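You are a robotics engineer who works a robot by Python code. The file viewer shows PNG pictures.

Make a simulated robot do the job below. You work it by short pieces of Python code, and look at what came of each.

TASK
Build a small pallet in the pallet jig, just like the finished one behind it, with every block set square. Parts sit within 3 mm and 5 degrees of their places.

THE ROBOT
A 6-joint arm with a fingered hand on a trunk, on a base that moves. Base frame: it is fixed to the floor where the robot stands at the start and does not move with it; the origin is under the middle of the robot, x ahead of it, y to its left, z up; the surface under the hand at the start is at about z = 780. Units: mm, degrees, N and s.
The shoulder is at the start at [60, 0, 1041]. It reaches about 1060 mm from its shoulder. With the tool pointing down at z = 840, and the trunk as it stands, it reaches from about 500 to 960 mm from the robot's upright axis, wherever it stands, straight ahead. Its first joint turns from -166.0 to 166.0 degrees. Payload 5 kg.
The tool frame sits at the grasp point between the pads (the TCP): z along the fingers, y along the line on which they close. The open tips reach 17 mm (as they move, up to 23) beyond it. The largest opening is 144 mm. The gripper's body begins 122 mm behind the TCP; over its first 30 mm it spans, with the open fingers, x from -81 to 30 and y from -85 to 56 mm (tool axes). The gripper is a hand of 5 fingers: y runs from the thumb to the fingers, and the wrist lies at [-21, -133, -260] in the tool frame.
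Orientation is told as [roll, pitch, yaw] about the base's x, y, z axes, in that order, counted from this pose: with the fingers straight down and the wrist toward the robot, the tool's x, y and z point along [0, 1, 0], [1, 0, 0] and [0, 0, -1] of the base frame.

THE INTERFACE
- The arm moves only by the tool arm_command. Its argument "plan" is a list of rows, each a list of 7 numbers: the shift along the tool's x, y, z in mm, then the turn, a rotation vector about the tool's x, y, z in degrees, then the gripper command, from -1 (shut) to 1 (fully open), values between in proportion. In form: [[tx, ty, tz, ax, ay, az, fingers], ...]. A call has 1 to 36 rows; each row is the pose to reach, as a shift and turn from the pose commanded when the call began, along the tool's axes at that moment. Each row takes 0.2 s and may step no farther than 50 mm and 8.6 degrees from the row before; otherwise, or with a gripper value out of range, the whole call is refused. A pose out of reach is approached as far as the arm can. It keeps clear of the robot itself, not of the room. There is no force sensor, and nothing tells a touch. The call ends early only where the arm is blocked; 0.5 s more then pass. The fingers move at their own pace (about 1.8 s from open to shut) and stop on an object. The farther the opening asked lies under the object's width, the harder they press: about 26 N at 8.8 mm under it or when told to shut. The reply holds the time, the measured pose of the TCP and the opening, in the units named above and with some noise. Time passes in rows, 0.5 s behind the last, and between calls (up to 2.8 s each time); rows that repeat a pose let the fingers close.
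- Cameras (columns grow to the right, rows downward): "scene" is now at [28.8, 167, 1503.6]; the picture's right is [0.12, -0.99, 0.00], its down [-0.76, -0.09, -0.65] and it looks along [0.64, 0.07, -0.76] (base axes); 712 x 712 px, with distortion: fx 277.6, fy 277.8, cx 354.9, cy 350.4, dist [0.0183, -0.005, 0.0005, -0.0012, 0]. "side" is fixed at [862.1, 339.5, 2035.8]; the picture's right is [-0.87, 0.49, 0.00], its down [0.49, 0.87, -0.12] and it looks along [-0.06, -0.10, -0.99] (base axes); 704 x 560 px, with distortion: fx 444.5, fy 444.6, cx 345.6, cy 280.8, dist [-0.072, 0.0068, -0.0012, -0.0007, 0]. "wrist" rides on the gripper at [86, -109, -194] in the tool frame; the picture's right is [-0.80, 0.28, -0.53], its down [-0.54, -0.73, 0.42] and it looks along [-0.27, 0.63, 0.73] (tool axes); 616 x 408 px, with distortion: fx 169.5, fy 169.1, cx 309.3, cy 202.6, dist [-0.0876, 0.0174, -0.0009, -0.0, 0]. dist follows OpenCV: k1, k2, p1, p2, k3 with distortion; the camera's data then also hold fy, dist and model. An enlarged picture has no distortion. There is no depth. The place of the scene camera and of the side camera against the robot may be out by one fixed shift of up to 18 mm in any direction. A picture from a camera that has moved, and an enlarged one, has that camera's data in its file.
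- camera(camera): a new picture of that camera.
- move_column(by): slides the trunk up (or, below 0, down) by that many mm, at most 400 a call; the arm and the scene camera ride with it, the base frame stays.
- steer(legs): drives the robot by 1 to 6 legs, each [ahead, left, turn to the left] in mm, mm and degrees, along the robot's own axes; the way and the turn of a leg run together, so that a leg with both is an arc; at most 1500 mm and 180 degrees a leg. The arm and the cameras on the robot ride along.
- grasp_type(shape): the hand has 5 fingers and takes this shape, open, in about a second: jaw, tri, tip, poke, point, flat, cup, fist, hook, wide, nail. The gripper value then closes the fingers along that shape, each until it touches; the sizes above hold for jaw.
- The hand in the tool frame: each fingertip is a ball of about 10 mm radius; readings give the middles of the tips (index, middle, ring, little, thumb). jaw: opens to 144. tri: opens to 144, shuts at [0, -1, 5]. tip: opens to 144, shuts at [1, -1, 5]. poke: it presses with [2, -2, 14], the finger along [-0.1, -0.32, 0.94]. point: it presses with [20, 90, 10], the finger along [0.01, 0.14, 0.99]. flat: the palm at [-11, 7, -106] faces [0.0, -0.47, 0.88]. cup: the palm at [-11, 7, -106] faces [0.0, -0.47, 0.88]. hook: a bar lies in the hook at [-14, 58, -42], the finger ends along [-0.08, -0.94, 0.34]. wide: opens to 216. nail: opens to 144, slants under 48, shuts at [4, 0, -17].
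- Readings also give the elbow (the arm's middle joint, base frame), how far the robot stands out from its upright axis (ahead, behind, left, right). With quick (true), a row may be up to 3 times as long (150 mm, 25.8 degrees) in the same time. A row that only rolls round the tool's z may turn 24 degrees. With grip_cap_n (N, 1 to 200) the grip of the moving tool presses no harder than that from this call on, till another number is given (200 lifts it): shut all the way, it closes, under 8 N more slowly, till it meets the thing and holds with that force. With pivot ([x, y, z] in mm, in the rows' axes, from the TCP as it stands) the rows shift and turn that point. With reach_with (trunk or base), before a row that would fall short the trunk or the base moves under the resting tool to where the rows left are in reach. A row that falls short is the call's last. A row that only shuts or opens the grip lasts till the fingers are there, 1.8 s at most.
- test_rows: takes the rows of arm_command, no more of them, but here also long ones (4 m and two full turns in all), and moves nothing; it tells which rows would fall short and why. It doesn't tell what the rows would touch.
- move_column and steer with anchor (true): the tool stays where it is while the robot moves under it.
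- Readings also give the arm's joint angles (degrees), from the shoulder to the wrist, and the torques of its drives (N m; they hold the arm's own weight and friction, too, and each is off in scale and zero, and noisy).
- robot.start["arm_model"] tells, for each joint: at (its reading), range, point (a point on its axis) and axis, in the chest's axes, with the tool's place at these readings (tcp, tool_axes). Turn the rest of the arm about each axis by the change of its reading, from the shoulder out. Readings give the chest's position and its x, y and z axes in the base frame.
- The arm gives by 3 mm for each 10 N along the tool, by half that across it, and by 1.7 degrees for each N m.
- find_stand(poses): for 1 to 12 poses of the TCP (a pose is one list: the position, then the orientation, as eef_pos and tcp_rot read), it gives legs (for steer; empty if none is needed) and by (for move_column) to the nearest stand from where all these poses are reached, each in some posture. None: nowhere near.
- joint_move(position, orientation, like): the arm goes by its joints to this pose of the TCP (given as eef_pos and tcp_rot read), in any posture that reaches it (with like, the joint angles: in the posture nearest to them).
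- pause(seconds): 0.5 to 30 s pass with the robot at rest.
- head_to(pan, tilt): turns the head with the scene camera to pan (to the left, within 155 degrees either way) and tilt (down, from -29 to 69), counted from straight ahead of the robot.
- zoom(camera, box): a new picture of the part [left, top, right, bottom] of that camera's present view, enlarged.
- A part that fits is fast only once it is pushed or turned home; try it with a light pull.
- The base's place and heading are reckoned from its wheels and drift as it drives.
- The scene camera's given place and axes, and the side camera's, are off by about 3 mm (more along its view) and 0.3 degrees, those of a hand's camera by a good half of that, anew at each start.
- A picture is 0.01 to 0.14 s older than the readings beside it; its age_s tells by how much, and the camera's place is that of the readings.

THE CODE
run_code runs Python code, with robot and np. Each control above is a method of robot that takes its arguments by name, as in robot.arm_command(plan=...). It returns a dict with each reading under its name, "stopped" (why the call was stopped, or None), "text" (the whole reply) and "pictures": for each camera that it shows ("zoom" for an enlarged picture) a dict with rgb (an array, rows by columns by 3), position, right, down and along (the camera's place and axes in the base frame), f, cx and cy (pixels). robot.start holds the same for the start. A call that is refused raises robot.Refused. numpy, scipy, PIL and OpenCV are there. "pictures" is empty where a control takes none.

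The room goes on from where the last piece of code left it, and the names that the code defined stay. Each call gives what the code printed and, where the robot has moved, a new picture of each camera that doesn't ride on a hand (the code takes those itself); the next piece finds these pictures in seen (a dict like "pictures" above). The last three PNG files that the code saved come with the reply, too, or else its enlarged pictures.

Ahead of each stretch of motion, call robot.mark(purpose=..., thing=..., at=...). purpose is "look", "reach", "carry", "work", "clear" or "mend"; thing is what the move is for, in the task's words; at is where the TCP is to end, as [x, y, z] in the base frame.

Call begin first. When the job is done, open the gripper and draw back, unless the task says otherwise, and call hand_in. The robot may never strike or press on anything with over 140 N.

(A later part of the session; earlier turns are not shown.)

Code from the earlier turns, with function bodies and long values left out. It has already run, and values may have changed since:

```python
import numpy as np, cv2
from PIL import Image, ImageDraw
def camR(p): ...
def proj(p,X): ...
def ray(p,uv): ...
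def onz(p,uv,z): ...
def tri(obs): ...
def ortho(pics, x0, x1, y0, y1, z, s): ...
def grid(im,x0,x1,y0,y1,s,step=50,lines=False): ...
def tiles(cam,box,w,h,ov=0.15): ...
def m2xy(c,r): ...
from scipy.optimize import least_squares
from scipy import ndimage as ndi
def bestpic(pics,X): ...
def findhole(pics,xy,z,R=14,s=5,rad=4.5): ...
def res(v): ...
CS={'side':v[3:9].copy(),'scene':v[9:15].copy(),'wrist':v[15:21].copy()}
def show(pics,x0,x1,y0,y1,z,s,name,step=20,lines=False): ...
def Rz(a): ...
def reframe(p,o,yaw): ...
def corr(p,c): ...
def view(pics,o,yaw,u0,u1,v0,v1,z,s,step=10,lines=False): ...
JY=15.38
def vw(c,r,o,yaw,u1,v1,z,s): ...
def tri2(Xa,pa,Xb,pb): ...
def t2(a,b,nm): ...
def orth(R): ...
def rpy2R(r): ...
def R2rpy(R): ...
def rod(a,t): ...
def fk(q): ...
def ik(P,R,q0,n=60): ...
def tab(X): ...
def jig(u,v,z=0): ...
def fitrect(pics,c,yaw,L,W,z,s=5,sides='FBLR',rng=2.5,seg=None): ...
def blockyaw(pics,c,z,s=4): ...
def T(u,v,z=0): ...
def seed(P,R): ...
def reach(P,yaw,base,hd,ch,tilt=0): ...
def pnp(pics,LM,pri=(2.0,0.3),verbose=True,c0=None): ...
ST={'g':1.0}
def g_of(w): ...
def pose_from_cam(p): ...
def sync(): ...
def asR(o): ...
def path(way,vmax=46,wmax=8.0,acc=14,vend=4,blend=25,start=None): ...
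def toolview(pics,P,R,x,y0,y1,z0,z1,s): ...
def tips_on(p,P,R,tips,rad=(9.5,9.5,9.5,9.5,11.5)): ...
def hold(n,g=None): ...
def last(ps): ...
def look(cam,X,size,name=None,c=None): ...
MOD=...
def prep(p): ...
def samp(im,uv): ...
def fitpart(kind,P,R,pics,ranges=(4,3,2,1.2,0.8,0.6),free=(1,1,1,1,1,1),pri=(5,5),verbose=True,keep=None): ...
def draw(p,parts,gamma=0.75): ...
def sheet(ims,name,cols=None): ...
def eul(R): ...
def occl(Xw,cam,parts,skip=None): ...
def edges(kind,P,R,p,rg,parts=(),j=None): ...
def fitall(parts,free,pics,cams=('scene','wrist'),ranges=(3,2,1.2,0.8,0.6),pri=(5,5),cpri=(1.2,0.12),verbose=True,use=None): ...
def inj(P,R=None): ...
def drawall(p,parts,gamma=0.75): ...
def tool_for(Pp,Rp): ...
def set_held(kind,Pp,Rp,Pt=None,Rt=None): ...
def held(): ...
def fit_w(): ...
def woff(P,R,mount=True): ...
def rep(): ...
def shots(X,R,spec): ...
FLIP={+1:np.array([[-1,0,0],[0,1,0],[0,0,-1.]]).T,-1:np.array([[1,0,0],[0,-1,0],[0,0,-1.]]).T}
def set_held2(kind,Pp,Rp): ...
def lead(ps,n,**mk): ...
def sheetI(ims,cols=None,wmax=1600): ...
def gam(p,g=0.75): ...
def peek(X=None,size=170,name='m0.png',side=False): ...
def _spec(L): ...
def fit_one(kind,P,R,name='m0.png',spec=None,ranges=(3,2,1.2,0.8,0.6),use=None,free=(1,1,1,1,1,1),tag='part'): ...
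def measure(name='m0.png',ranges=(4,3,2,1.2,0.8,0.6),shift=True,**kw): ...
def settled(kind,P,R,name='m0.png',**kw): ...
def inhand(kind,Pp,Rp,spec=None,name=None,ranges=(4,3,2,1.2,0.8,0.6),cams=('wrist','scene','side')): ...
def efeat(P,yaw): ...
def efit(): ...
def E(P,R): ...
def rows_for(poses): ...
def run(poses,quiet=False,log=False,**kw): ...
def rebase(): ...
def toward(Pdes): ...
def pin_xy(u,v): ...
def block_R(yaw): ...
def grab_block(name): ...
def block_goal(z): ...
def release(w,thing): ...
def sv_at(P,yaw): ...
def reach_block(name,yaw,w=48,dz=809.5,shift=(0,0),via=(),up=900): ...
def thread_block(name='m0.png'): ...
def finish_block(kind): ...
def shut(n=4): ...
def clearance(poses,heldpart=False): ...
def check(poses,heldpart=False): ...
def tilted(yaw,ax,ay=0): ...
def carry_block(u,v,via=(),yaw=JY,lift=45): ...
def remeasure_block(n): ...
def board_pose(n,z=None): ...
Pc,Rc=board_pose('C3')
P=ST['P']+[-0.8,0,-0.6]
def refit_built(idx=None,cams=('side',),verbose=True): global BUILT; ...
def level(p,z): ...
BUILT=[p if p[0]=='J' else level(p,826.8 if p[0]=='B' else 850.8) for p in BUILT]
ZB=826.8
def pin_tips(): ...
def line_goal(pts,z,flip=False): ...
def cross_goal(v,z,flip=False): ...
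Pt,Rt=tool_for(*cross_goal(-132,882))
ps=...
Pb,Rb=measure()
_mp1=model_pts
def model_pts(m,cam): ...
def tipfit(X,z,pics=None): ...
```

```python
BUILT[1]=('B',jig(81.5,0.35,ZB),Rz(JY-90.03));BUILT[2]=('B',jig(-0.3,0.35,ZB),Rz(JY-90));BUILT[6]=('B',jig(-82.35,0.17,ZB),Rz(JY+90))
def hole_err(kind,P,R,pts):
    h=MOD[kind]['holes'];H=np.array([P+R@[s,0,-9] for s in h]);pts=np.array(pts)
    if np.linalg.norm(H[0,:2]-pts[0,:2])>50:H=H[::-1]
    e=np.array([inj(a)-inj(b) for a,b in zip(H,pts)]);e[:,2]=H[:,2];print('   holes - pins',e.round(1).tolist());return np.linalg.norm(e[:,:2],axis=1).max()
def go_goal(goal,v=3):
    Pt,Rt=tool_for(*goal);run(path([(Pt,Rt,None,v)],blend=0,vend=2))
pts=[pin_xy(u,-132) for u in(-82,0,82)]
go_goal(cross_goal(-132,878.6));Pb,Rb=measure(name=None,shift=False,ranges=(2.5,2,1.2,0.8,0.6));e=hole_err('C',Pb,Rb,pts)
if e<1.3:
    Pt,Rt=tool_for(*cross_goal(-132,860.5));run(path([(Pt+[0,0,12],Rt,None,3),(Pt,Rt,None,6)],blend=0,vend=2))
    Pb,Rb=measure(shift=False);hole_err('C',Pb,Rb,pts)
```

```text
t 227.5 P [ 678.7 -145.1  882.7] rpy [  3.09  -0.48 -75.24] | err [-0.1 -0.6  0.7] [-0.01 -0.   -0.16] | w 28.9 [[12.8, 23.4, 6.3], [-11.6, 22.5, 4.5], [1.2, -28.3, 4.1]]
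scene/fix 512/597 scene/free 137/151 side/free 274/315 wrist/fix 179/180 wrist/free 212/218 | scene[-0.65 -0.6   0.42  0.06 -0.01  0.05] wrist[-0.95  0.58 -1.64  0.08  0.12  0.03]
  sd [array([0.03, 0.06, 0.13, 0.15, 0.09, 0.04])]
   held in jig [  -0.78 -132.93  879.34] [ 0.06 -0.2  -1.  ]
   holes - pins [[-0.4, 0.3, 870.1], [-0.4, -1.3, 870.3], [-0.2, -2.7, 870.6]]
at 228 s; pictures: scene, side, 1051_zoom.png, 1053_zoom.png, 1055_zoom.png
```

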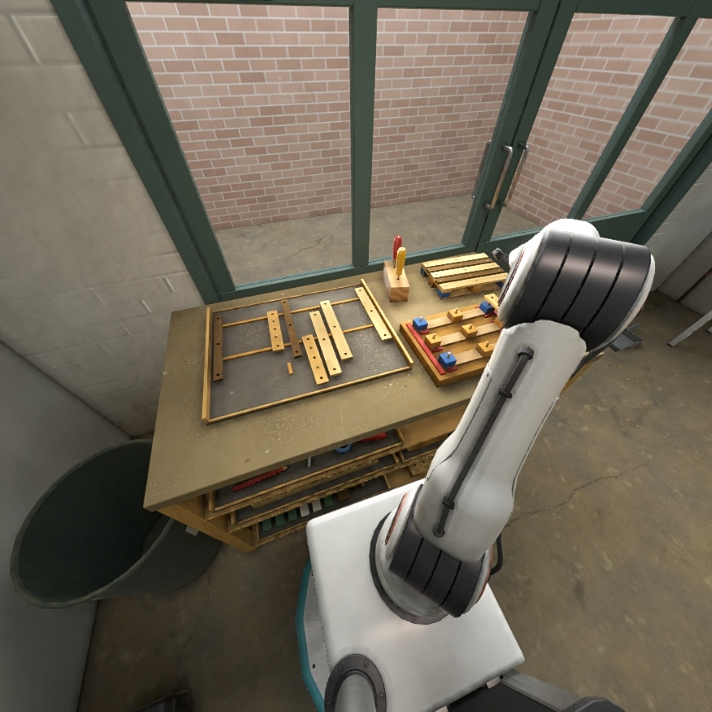

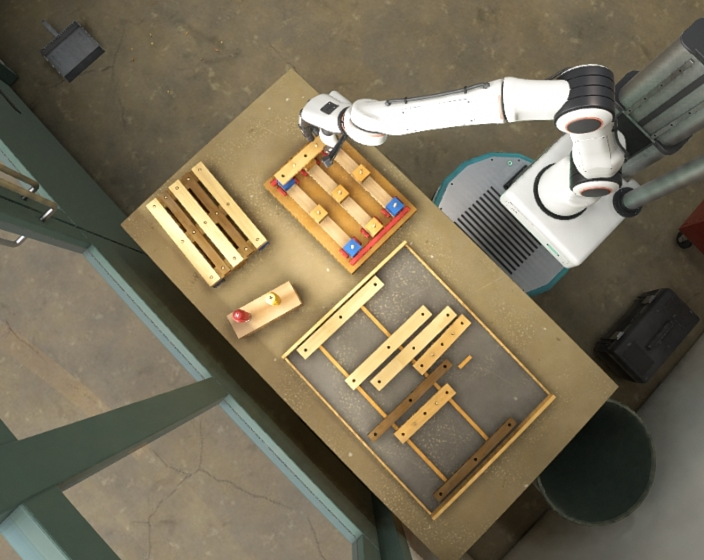

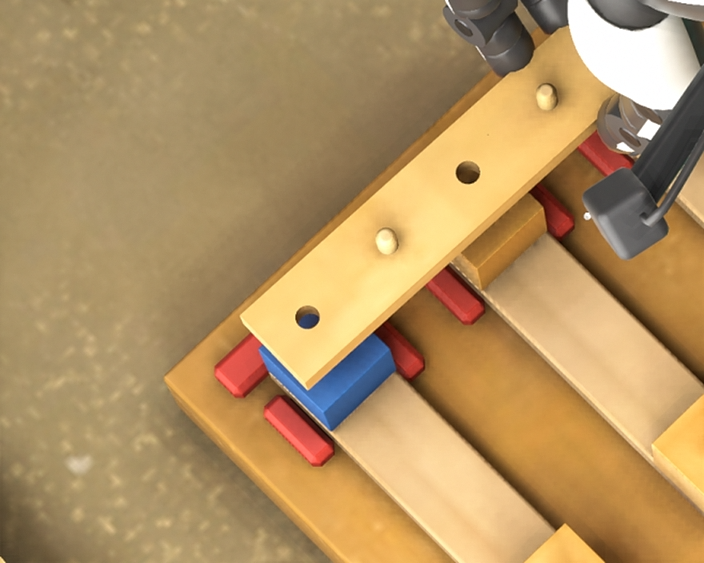

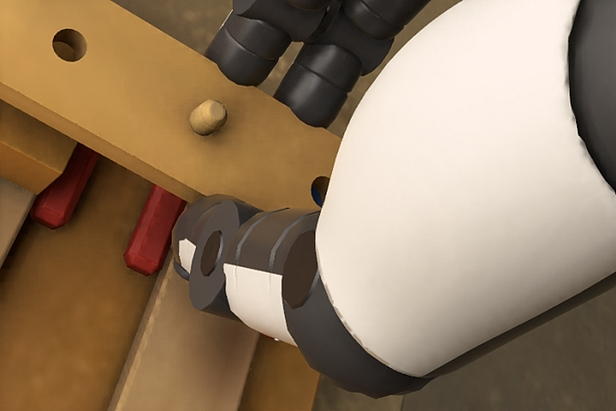

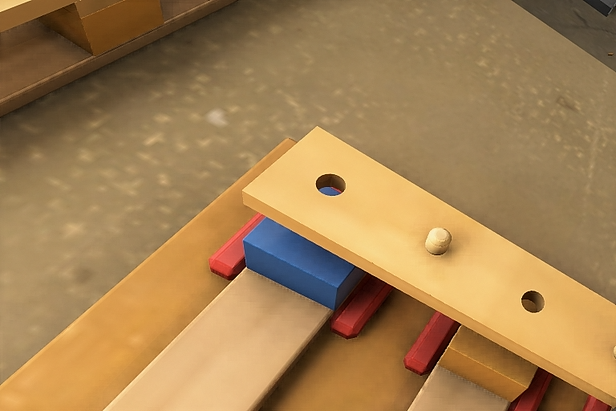

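```python
go_goal(cross_goal(-132,878.6));Pb,Rb=measure(name=None,shift=False,ranges=(2.5,2,1.2,0.8,0.6));e=hole_err('C',Pb,Rb,pts)
if e<1.3:
    Pt,Rt=tool_for(*cross_goal(-132,860.5));run(path([(Pt+[0,0,12],Rt,None,3),(Pt,Rt,None,6)],blend=0,vend=2))
    Pb,Rb=measure(shift=False);hole_err('C',Pb,Rb,pts)
```

```text
t 228.3 P [ 679.9 -144.7  881.2] rpy [  2.87  -0.42 -74.32] | err [ 0.7 -0.5 -0.3] [ 0.09  0.05 -0.31] | w 28.9 [[12.8, 23.4, 6.3], [-11.6, 22.5, 4.5], [1.2, -28.3, 4.1]]
scene/fix 518/584 scene/free 141/146 side/free 261/305 wrist/fix 162/169 wrist/free 212/217 | scene[-0.62 -0.7   0.41  0.05  0.    0.06] wrist[-1.16  1.01 -0.63  0.1   0.05 -0.07]
  sd [array([0.04, 0.06, 0.13, 0.15, 0.09, 0.04])]
   held in jig [   0.35 -131.47  878.55] [ 0.12 -0.07 -0.19]
   holes - pins [[0.7, 0.6, 869.5], [0.7, 0.2, 869.6], [0.9, -0.1, 869.7]]
t 229.8 P [ 678.4 -144.   863.8] rpy [  2.55  -0.7  -73.91] | err [-0.2  0.9  0.3] [-0.12  0.25 -0.16] | w 28.8 [[12.8, 23.4, 6.3], [-11.6, 22.5, 4.5], [1.2, -28.3, 4.1]]
scene/fix 497/571 scene/free 142/144 side/free 204/260 wrist/fix 221/249 wrist/free 155/169 | scene[-0.08 -0.87  0.46  0.09  0.01  0.03] wrist[-0.87  0.2  -1.84  0.1   0.05  0.04]
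  sd [array([0.04, 0.05, 0.12, 0.15, 0.09, 0.05])]
   held in jig [  -0.66 -131.03  859.88] [-0.14  0.04  0.19]
   holes - pins [[-0.3, 0.5, 850.9], [-0.4, 0.6, 850.9], [-0.1, 0.9, 850.8]]
at 230 s; pictures: scene, side, m0.png
```

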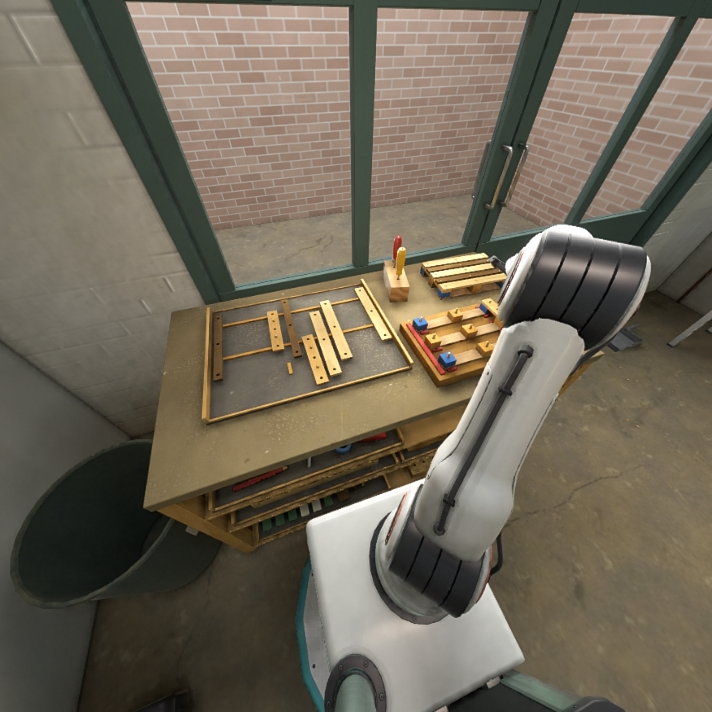

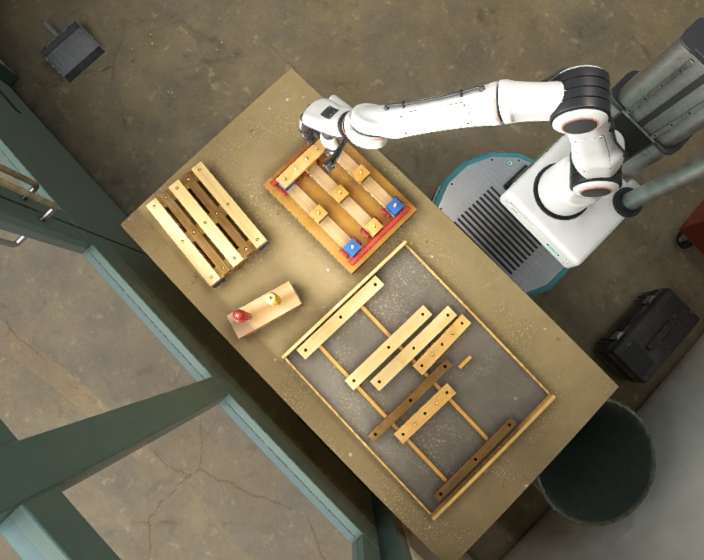

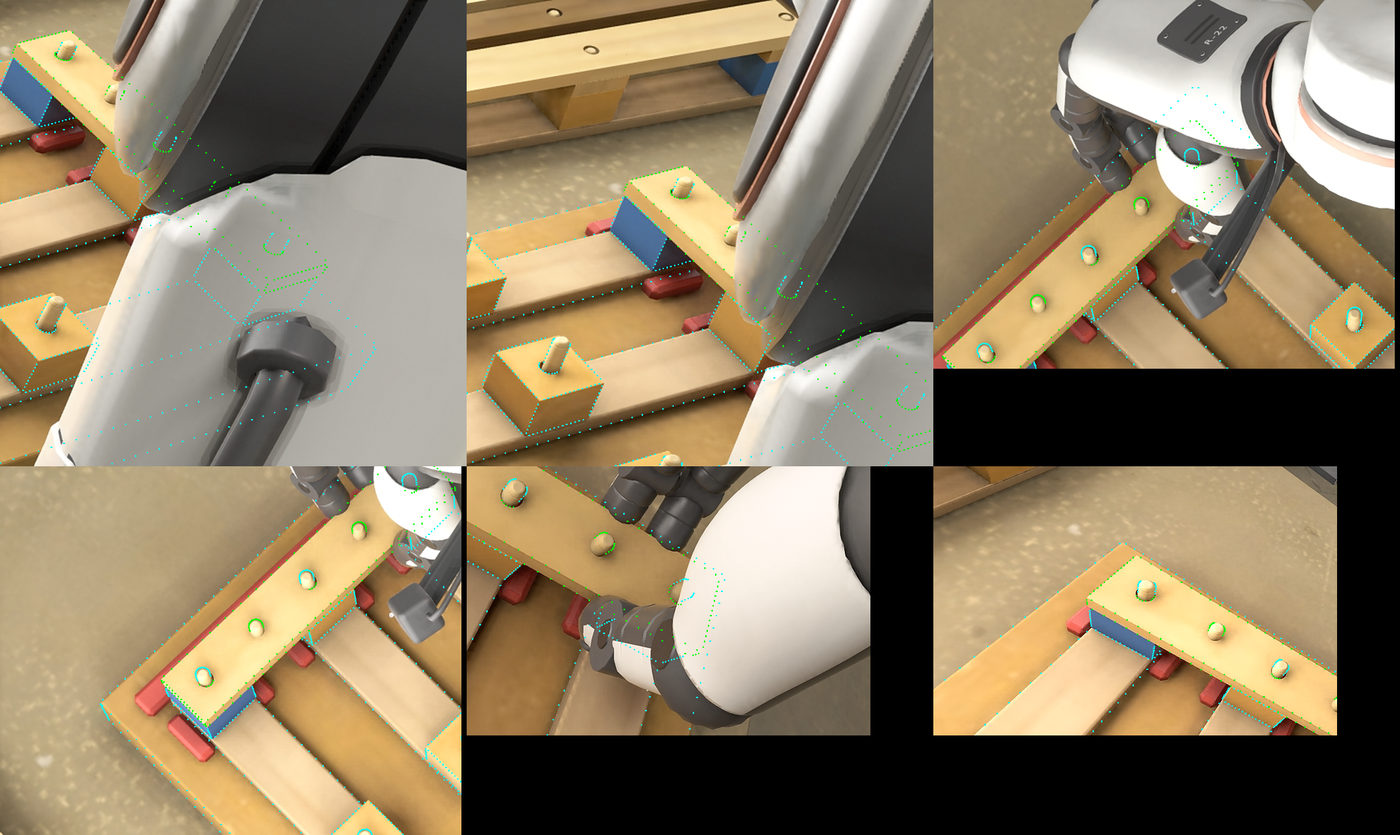

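```python
release(46,'cross board');pl=settled('C',*held()[1:],name='m0.png');BUILT.append(level(pl,859.8))
for v in(132,0):
    for du in(0,36):print(v,du,sv_at(jig(du,v,862),JY+90),sv_at(jig(du,v,910),JY+90),sv_at(jig(du,v,862),JY-90))
for u in(885,915):print(u,sv_at(T(u,438,806),104),sv_at(T(u,438,806),-76))
print(sv_at(T(885,330,815),-76),sv_at(T(885,365,815),-76))
```

```text
t 231.3 P [ 678.6 -144.1  864.1] rpy [  2.62  -0.71 -73.95] | err [0.  0.8 0.6] [-0.12  0.18 -0.19] | w 45.7 [[12.4, 33.1, 6.0], [-11.9, 33.1, 6.7], [0.4, -35.2, 4.1]]
scene/fix 492/578 scene/free 139/142 side/free 207/257 wrist/fix 224/253 wrist/free 162/179 | scene[-0.65 -0.84  0.41  0.09 -0.02  0.04] wrist[-0.95  0.43 -2.09  0.07  0.06  0.06]
  sd [array([0.04, 0.06, 0.13, 0.15, 0.1 , 0.05])]
   placed in jig [  -0.58 -131.22  859.75] [-0.05  0.05 -0.07]
132 0 (-13, array([  40.,   41.,   71.,  -12.,  115., -172.])) (-22, array([  40.,   39.,   68.,  -16.,  123., -172.])) (106, array([ 19.,  14., 112., -63.,  58.,  84.]))
132 36 (-6, array([  38.,   46.,   62.,  -13.,  119., -172.])) (-16, array([  38.,   44.,   59.,  -17.,  126., -172.])) (106, array([ 18.,  19., 105., -63.,  61.,  82.]))
0 0 (-132, array([  47.,   65.,   28.,  -37.,  151., -172.])) (-186, array([  47.,   65.,   21.,  -51.,  164., -172.])) (94, array([ 33.,  23., 100., -59.,  52.,  72.]))
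0 36 (-149, array([  46.,   72.,   17.,  -30.,  149., -170.])) (-121, array([  46.,   75.,    6.,  -38.,  164., -172.])) (95, array([ 31.,  27.,  93., -59.,  55.,  71.]))
885 (71, array([  -4.,   54.,   56.,   15.,   85., -124.])) (47, array([-26.,  61.,  44., -70., 113.,  82.]))
915 (52, array([  -4.,   62.,   42.,   11.,   91., -123.])) (13, array([-25.,  74.,  20., -78., 126.,  68.]))
(70, array([-18.,  51.,  60., -66., 100.,  86.])) (64, array([-20.,  54.,  56., -67., 104.,  85.]))
at 231 s; pictures: scene, side, m0.png
```

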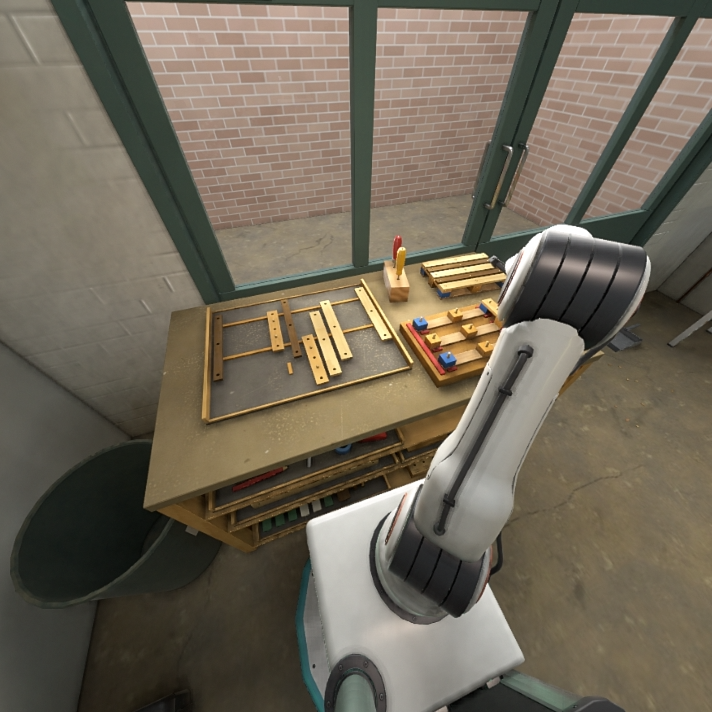

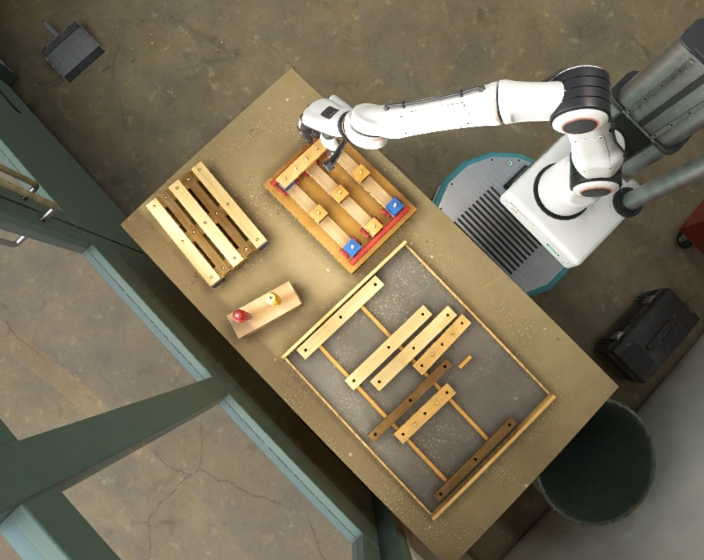

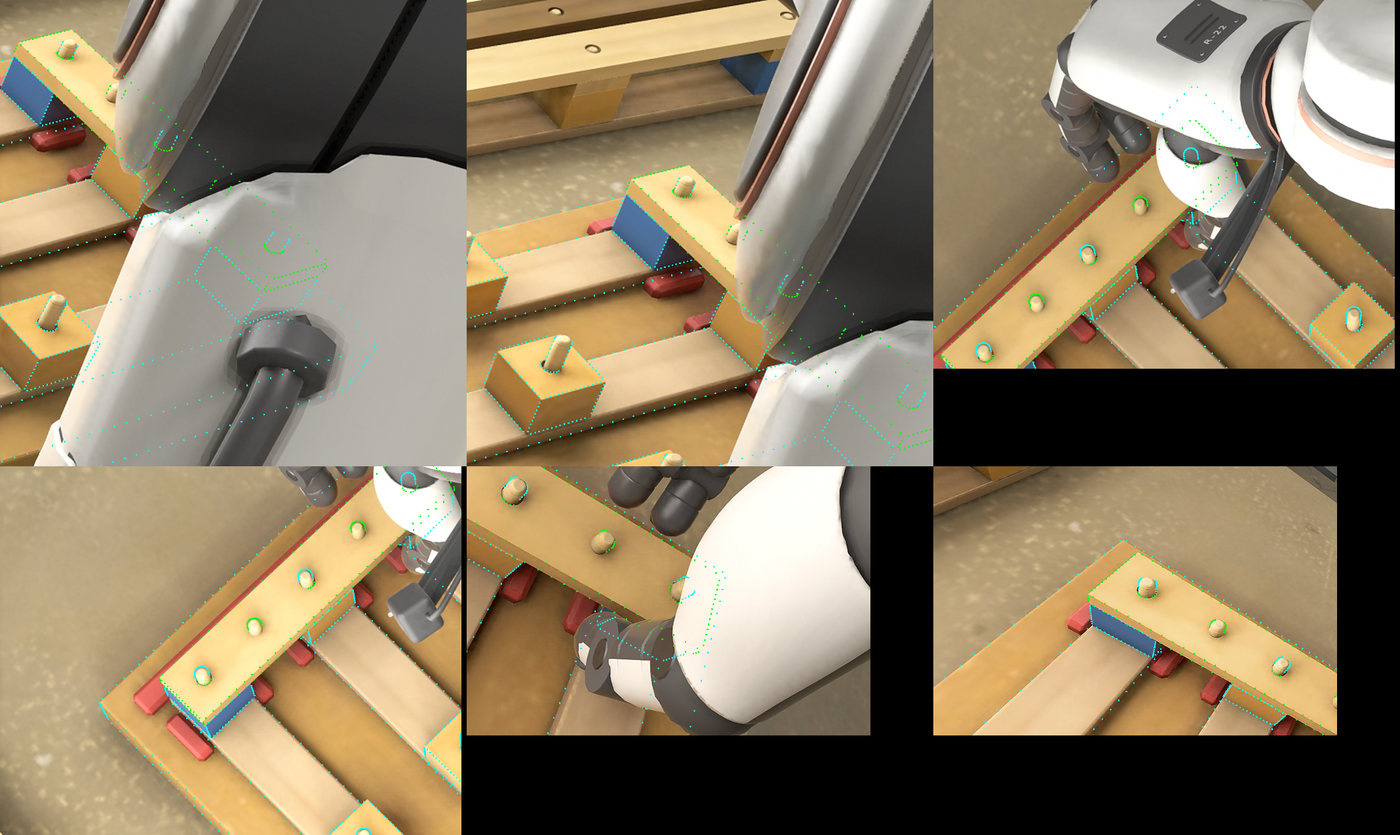

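```python
Pc,Rc=board_pose('C1');print(tab(Pc),eul(Rc))
tg=T(884,432.0,816.3)
robot.mark(purpose='reach',thing='second cross board',at=list(map(float,T(884,441,806))))
P0=ST['P'].copy();P0[2]=912
ps=path([(P0,None,None),(T(740,60,915),-76,g_of(46)),(tg+[-15,-20,75],-76.5,None),(tg+[0,0,28],None,None),(tg,None,None,12)],blend=20,vend=3)
assert check(ps);run(ps,log=True);print(tab(ST['Pm']))
assert np.linalg.norm(ST['Pm']-tg)<3
ps=path([(T(884,445.5,816.0),None,None,7)],blend=0,vend=3);run(ps)
Pb,Rb=inhand('C',Pc+T(0,8),Rz(eul(Rc)[2]-3),cams=('wrist','side'),ranges=(7,6,5,4,3,2,1.2,0.8,0.6),name='m0.png');print(tab(Pb),Pb[2],eul(Rb))
```

```text
C1 moved [[0.1, 0.1], [0.0, 0.0], [-0.0, 0.2]]
[921.17219767 426.30081208] [ 0.         -0.00432231 13.2332989 ]
clear 207 rows 24 min sv 46 max dq 9.6 err 0.0 q [-25.  60.  45. -70. 114.  82.]
t 237.1 P [752.7 633.7 814.6] rpy [ -0.11  -0.08 -76.7 ] | err [ 0.6 -0.7 -1.7] [-0.11  0.09 -0.2 ] | w 45.7 [[12.4, 33.1, 6.0], [-11.9, 33.1, 6.7], [0.4, -35.2, 4.1]]
[884.37984592 431.22418977]
t 238.2 P [749.9 648.3 815.8] rpy [ -0.13  -0.18 -76.76] | err [ 1.1  0.9 -0.2] [-0.2   0.08 -0.26] | w 46.0 [[12.7, 33.9, 6.0], [-11.9, 33.1, 6.7], [0.4, -35.2, 4.1]]
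wrist/free 208/214 side/free 222/244 | wrist[-1.76 -0.9  -0.42 -0.01  0.04 -0.03]
  sd [array([0.04, 0.13, 0.52, 0.23, 0.09, 0.03])]
  in tool [36.78  8.37 10.98] rot [ 0.34 -0.18 -3.74]
[921.87324286 437.15391968] 804.733534280657 [ 0.15638713 -0.06433421  9.49558096]
at 238 s; pictures: scene, side, m0.png
```

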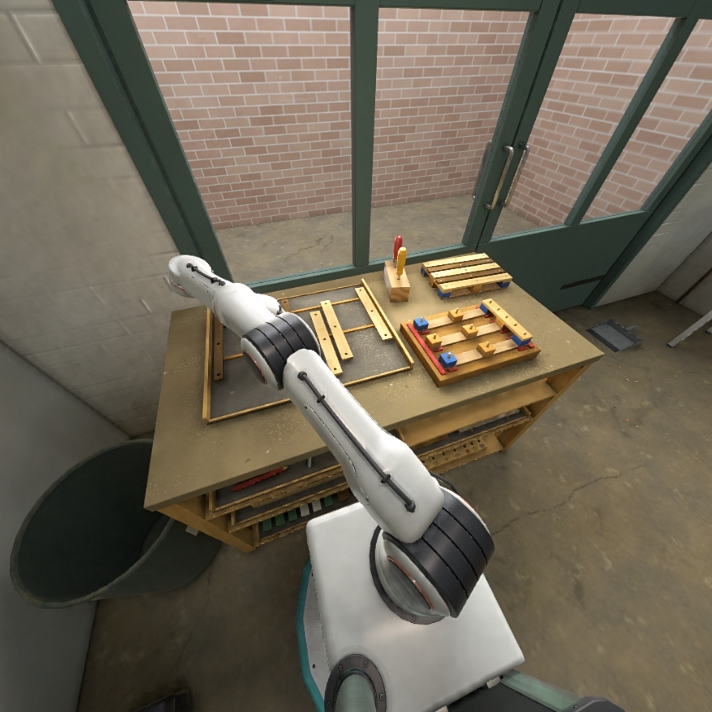

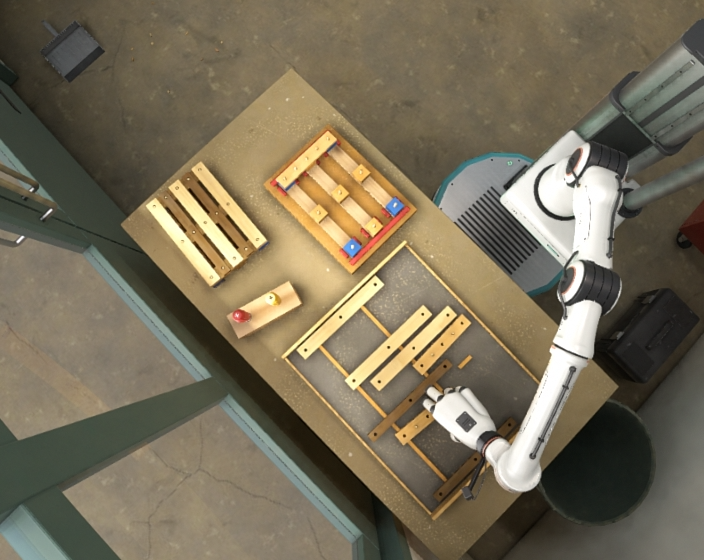

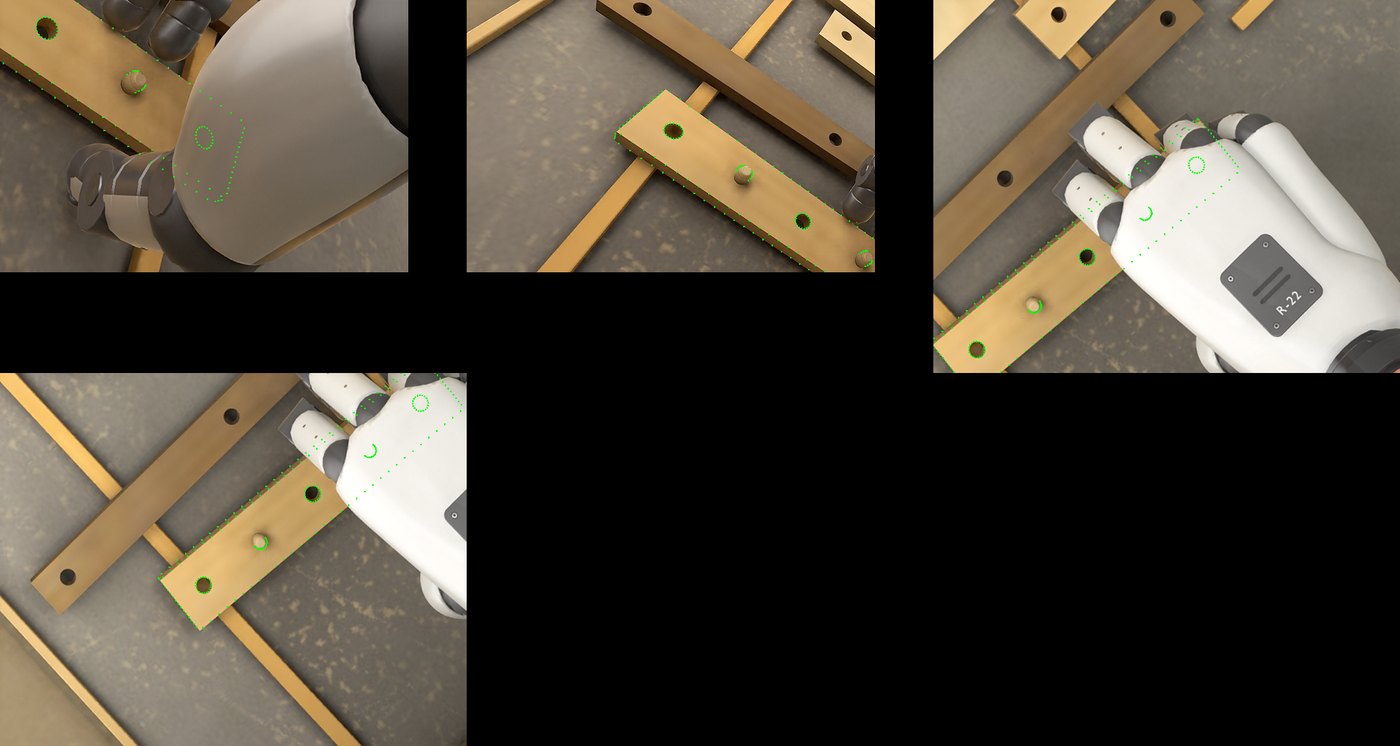

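```python
def descend_grip(kind,Pb,Rb,s,sg,side=0.0,z=805.2,back=4.0):
    """sink beside a board from raking height and shut; sg: FLIP sign"""
    dc=ST['C']['wrist'][:3].copy();dc[2]=0;err=(ST['Pm']-ST['P'])*[0.6,0.6,0]+dc*0.7
    Rg=Rz(eul(Rb)[2])@FLIP[sg];Pg=Pb+Rb@[s,side,0]-err;Pg[2]=z
    ps=path([(Pg+[0,0,ST['P'][2]-z-back],Rg,None,5),(Pg,None,None,4)],blend=1,vend=2);assert check(ps);run(ps)
    print('  torques',ST['r']['joint torques'])
    return Pg
descend_grip('C',Pb,Rb,-37,-1,side=1.0)
assert ST['Pm'][2]<807.3
shut()
Pb,Rb=inhand('C',Pb,Rb,cams=('wrist','side'),name='m0.png');set_held2('C',Pb,Rb)
refit_built(cams=('side','scene'));
```

```text
clear 385 rows 7 min sv 37 max dq 1.0 err 0.0 q [-25.  64.  38. -73. 120.  80.]
t 239.8 P [750.9 641.8 806.3] rpy [ -0.16  -0.15 -80.71] | err [-0.6 -1.8  1.1] [-0.18  0.13 -0.21] | w 46.4 [[13.1, 33.0, 5.9], [-11.9, 33.1, 6.7], [0.4, -35.2, 4.1]]
  torques [0.01, -37.1, 0.81, -13.34, -1.55, -0.13, 0.12]
t 241.1 P [752.3 644.2 804.5] rpy [ -0.1    0.04 -80.72] | err [ 0.7  0.6 -0.7] [ 0.02  0.1  -0.22] | w 32.9 [[11.9, 24.3, 5.5], [-13.1, 24.3, 4.7], [0.5, -27.4, 4.3]]
wrist/free 197/203 side/free 205/227 | wrist[-1.77 -0.16 -0.05 -0.    0.04 -0.02]
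  sd [array([0.04, 0.14, 0.52, 0.25, 0.1 , 0.04])]
  in tool [35.13 -1.96  0.22] rot [ 0.32 -0.07 -0.53]
side/free 1824/2127 scene/fix 108/116 scene/free 1504/1710 | scene[-0.72 -1.17  1.26  0.13 -0.01  0.05]
1 B [ 81.68   0.51 826.8 ] -0.03 | 2 B [ -0.16   0.43 826.8 ] 0.03 | 3 K [  81.04 -131.56  850.8 ] 0.14 | 4 K [ 82.32 132.39 850.8 ] 1.26 | 5 N [ 81.05   0.47 850.8 ] 0.0 | 6 B [-82.23   0.13 826.8 ] 0.04 | 7 N [  -0.22 -130.74  850.8 ] -0.08 | 8 N [  0.17   1.27 850.8 ] 0.39 | 9 N [ -0.11 132.39 850.8 ] 0.66 | 10 N [-83.03   0.54 850.8 ] 0.47 | 11 K [ -82.09 -131.86  850.8 ] 0.15 | 12 K [-82.34 132.01 850.8 ] 0.54 | 13 C [  -0.57 -131.13  859.8 ] -0.05 |
at 241 s; pictures: scene, side, m0.png
```

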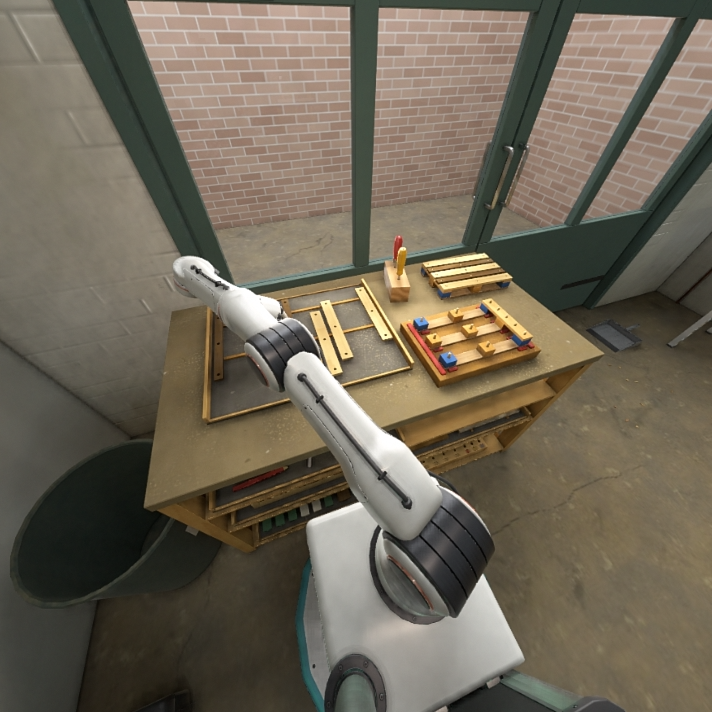

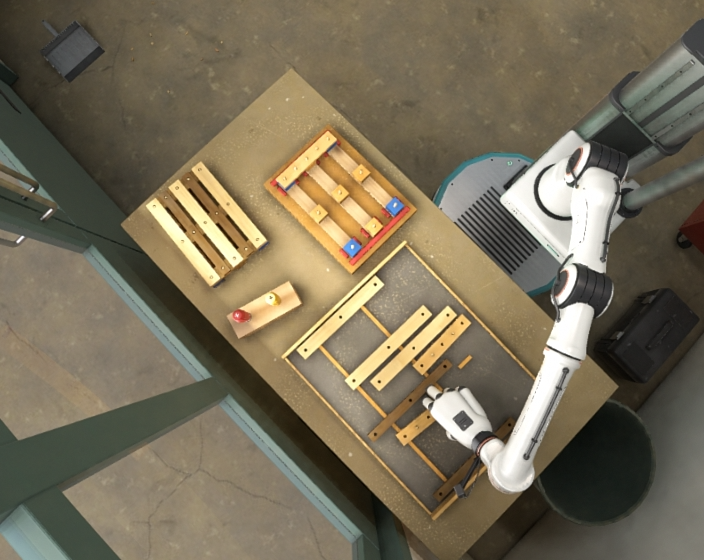

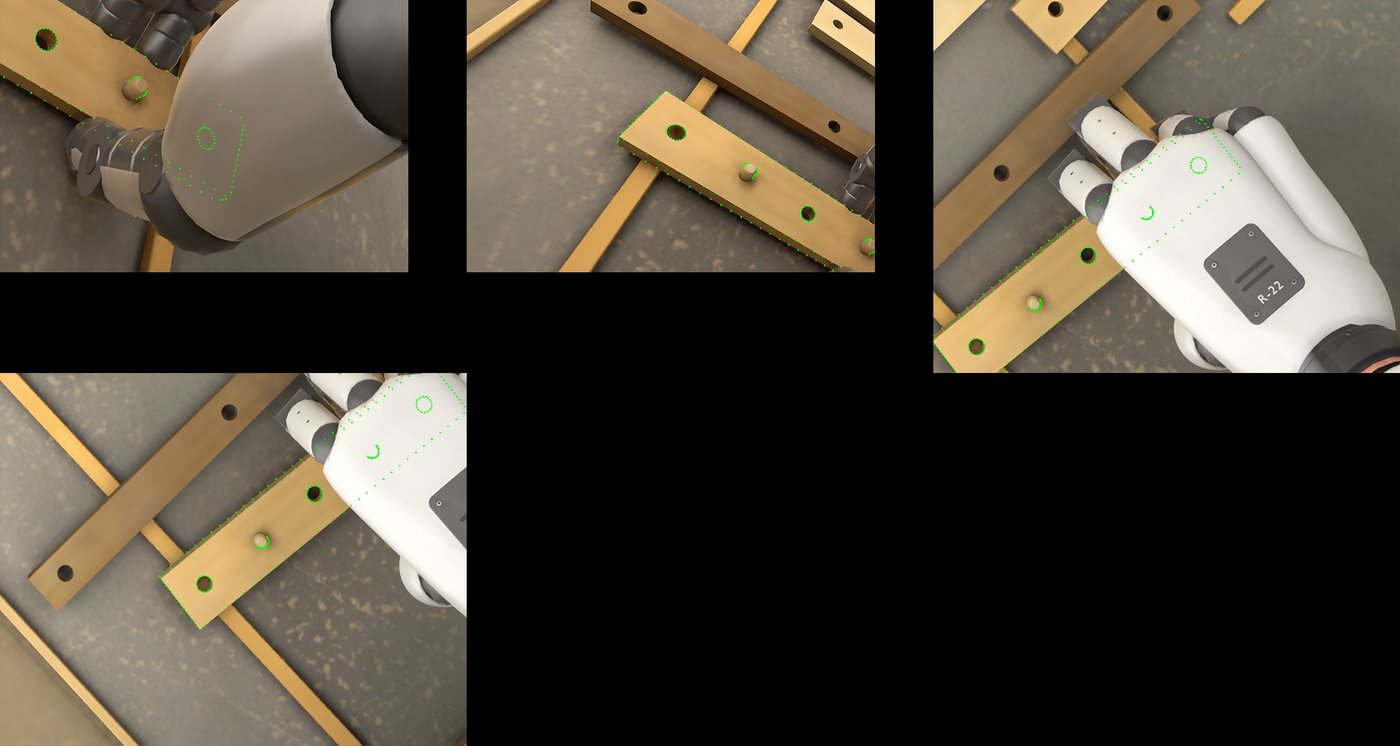

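```python
def thread_board(goal,pts,zh,zs,tol=1.2,tries=3,first=True):
    kind=ST['hk']
    Pb,Rb=measure(name=None) if first else held()[1:]
    for i in range(tries+1):
        e=hole_err(kind,Pb,Rb,pts)
        if e<tol:break
        if i==tries:return False
        go_goal(goal(zh));Pb,Rb=measure(name=None,shift=False,ranges=(2.5,2,1.2,0.8,0.6))
    Pt,Rt=tool_for(*goal(zs));Ph,_=tool_for(*goal(zh-0.5));Pe,_=tool_for(*goal(zh-6))
    way=[(Ph,Rt,None,3),(Pe,Rt,None,3)]+([(Pt,Rt,None,6)] if zs<zh-6 else [])
    run(path(way,blend=0.5,vend=2))
    Pb,Rb=measure(shift=False);hole_err(kind,Pb,Rb,pts)
    return abs(Pb[2]-zs)<1.6
Pt,Rt=tool_for(*cross_goal(0,882));print(Pt,R2rpy(Rt))
robot.mark(purpose='carry',thing='second cross board',at=list(map(float,Pt-[0,0,21])))
ps=path([(ST['P']+[0,0,14],None,None,10),(T(850,420,875),None,None),(T(700,40,912),Rt,None),(Pt+[0,0,28],Rt,None),(Pt,Rt,None,12)],blend=22,vmax=42,wmax=7.5,acc=12)
assert check(ps,True);run(ps,log=True)
pts=[pin_xy(u,0) for u in(-82,0,82)]
if thread_board(lambda z:cross_goal(0,z),pts,879,860.3):
    release(46,'second cross board');pl=settled('C',*held()[1:],name='m0.png');BUILT.append(level(pl,859.8))
```

```text
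[665.60383734 -10.13642777 882.27266262] [  0.02376009  -0.35656346 -73.74875276]
clear 127 rows 23 min sv 37 max dq 10.8 err 0.0 q [ 35.  17. 104. -58.  50.  69.]
t 246.6 P [665.9 -10.  881.7] rpy [ -0.21  -0.27 -73.98] | err [ 0.3  0.2 -0.6] [ 0.02  0.25 -0.24] | w 30.5 [[11.2, 23.9, 6.2], [-11.9, 24.5, 5.4], [0.5, -27.4, 4.3]]
scene/fix 586/668 scene/free 154/169 side/free 220/242 wrist/fix 397/446 wrist/free 192/203 | scene[-0.04 -0.47  0.85  0.05  0.04  0.04] wrist[-1.    0.5  -0.48  0.    0.09  0.05]
  sd [array([0.04, 0.05, 0.14, 0.17, 0.1 , 0.05])]
   held in jig [  1.68   1.74 879.79] [0.32 1.18 0.93]
   holes - pins [[1.7, 0.3, 872.5], [1.7, 1.4, 870.8], [1.8, 2.6, 869.1]]
t 247.6 P [663.  -11.6 881.7] rpy [  0.8   -0.7  -74.58] | err [-0.9 -0.2  1.1] [-0.13  0.38 -0.03] | w 30.5 [[11.2, 23.9, 6.2], [-11.9, 24.5, 5.4], [0.5, -27.4, 4.3]]
scene/fix 582/705 scene/free 161/174 side/free 235/262 wrist/fix 389/439 wrist/free 185/192 | scene[-0.67 -0.42  1.05  0.08  0.01  0.03] wrist[-0.31  0.17 -1.27  0.14  0.06 -0.03]
  sd [array([0.03, 0.05, 0.14, 0.18, 0.1 , 0.05])]
   held in jig [ -0.83   0.52 879.31] [0.07 0.01 0.26]
   holes - pins [[-0.6, 0.0, 870.3], [-0.7, 0.1, 870.3], [-0.5, 0.4, 870.3]]
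t 249.0 P [664.4 -10.7 861.7] rpy [  0.99  -0.65 -74.99] | err [-0.2  0.6  0.1] [ 0.03  0.24 -0.3 ] | w 30.5 [[12.2, 23.1, 5.6], [-11.9, 24.5, 5.4], [0.5, -27.4, 4.3]]
scene/fix 573/652 scene/free 140/160 side/free 167/193 wrist/fix 375/434 wrist/free 147/156 | scene[ 0.08 -0.69  0.65  0.07  0.04  0.03] wrist[-0.44 -0.06 -0.96  0.05  0.12  0.01]
  sd [array([0.04, 0.06, 0.14, 0.18, 0.1 , 0.05])]
   held in jig [  0.31   0.37 859.98] [-0.11 -0.06  0.1 ]
   holes - pins [[0.5, 0.1, 850.9], [0.5, -0.1, 851.0], [0.6, -0.0, 851.1]]
t 250.6 P [664.2 -10.9 861.5] rpy [  1.05  -0.67 -74.99] | err [-0.4  0.5 -0. ] [ 0.02  0.18 -0.31] | w 47.3 [[11.8, 32.5, 5.6], [-11.5, 33.3, 4.5], [0.1, -35.1, 4.3]]
scene/fix 546/625 scene/free 131/151 side/free 167/194 wrist/fix 379/430 wrist/free 146/159 | scene[-0.16 -0.78  0.73  0.07  0.03  0.05] wrist[-0.38  0.03 -0.89  0.04  0.12  0.02]
  sd [array([0.04, 0.06, 0.15, 0.17, 0.1 , 0.05])]
   placed in jig [  0.23   0.13 859.59] [ 0.05 -0.03 -0.2 ]
at 251 s; pictures: scene, side, m0.png
```

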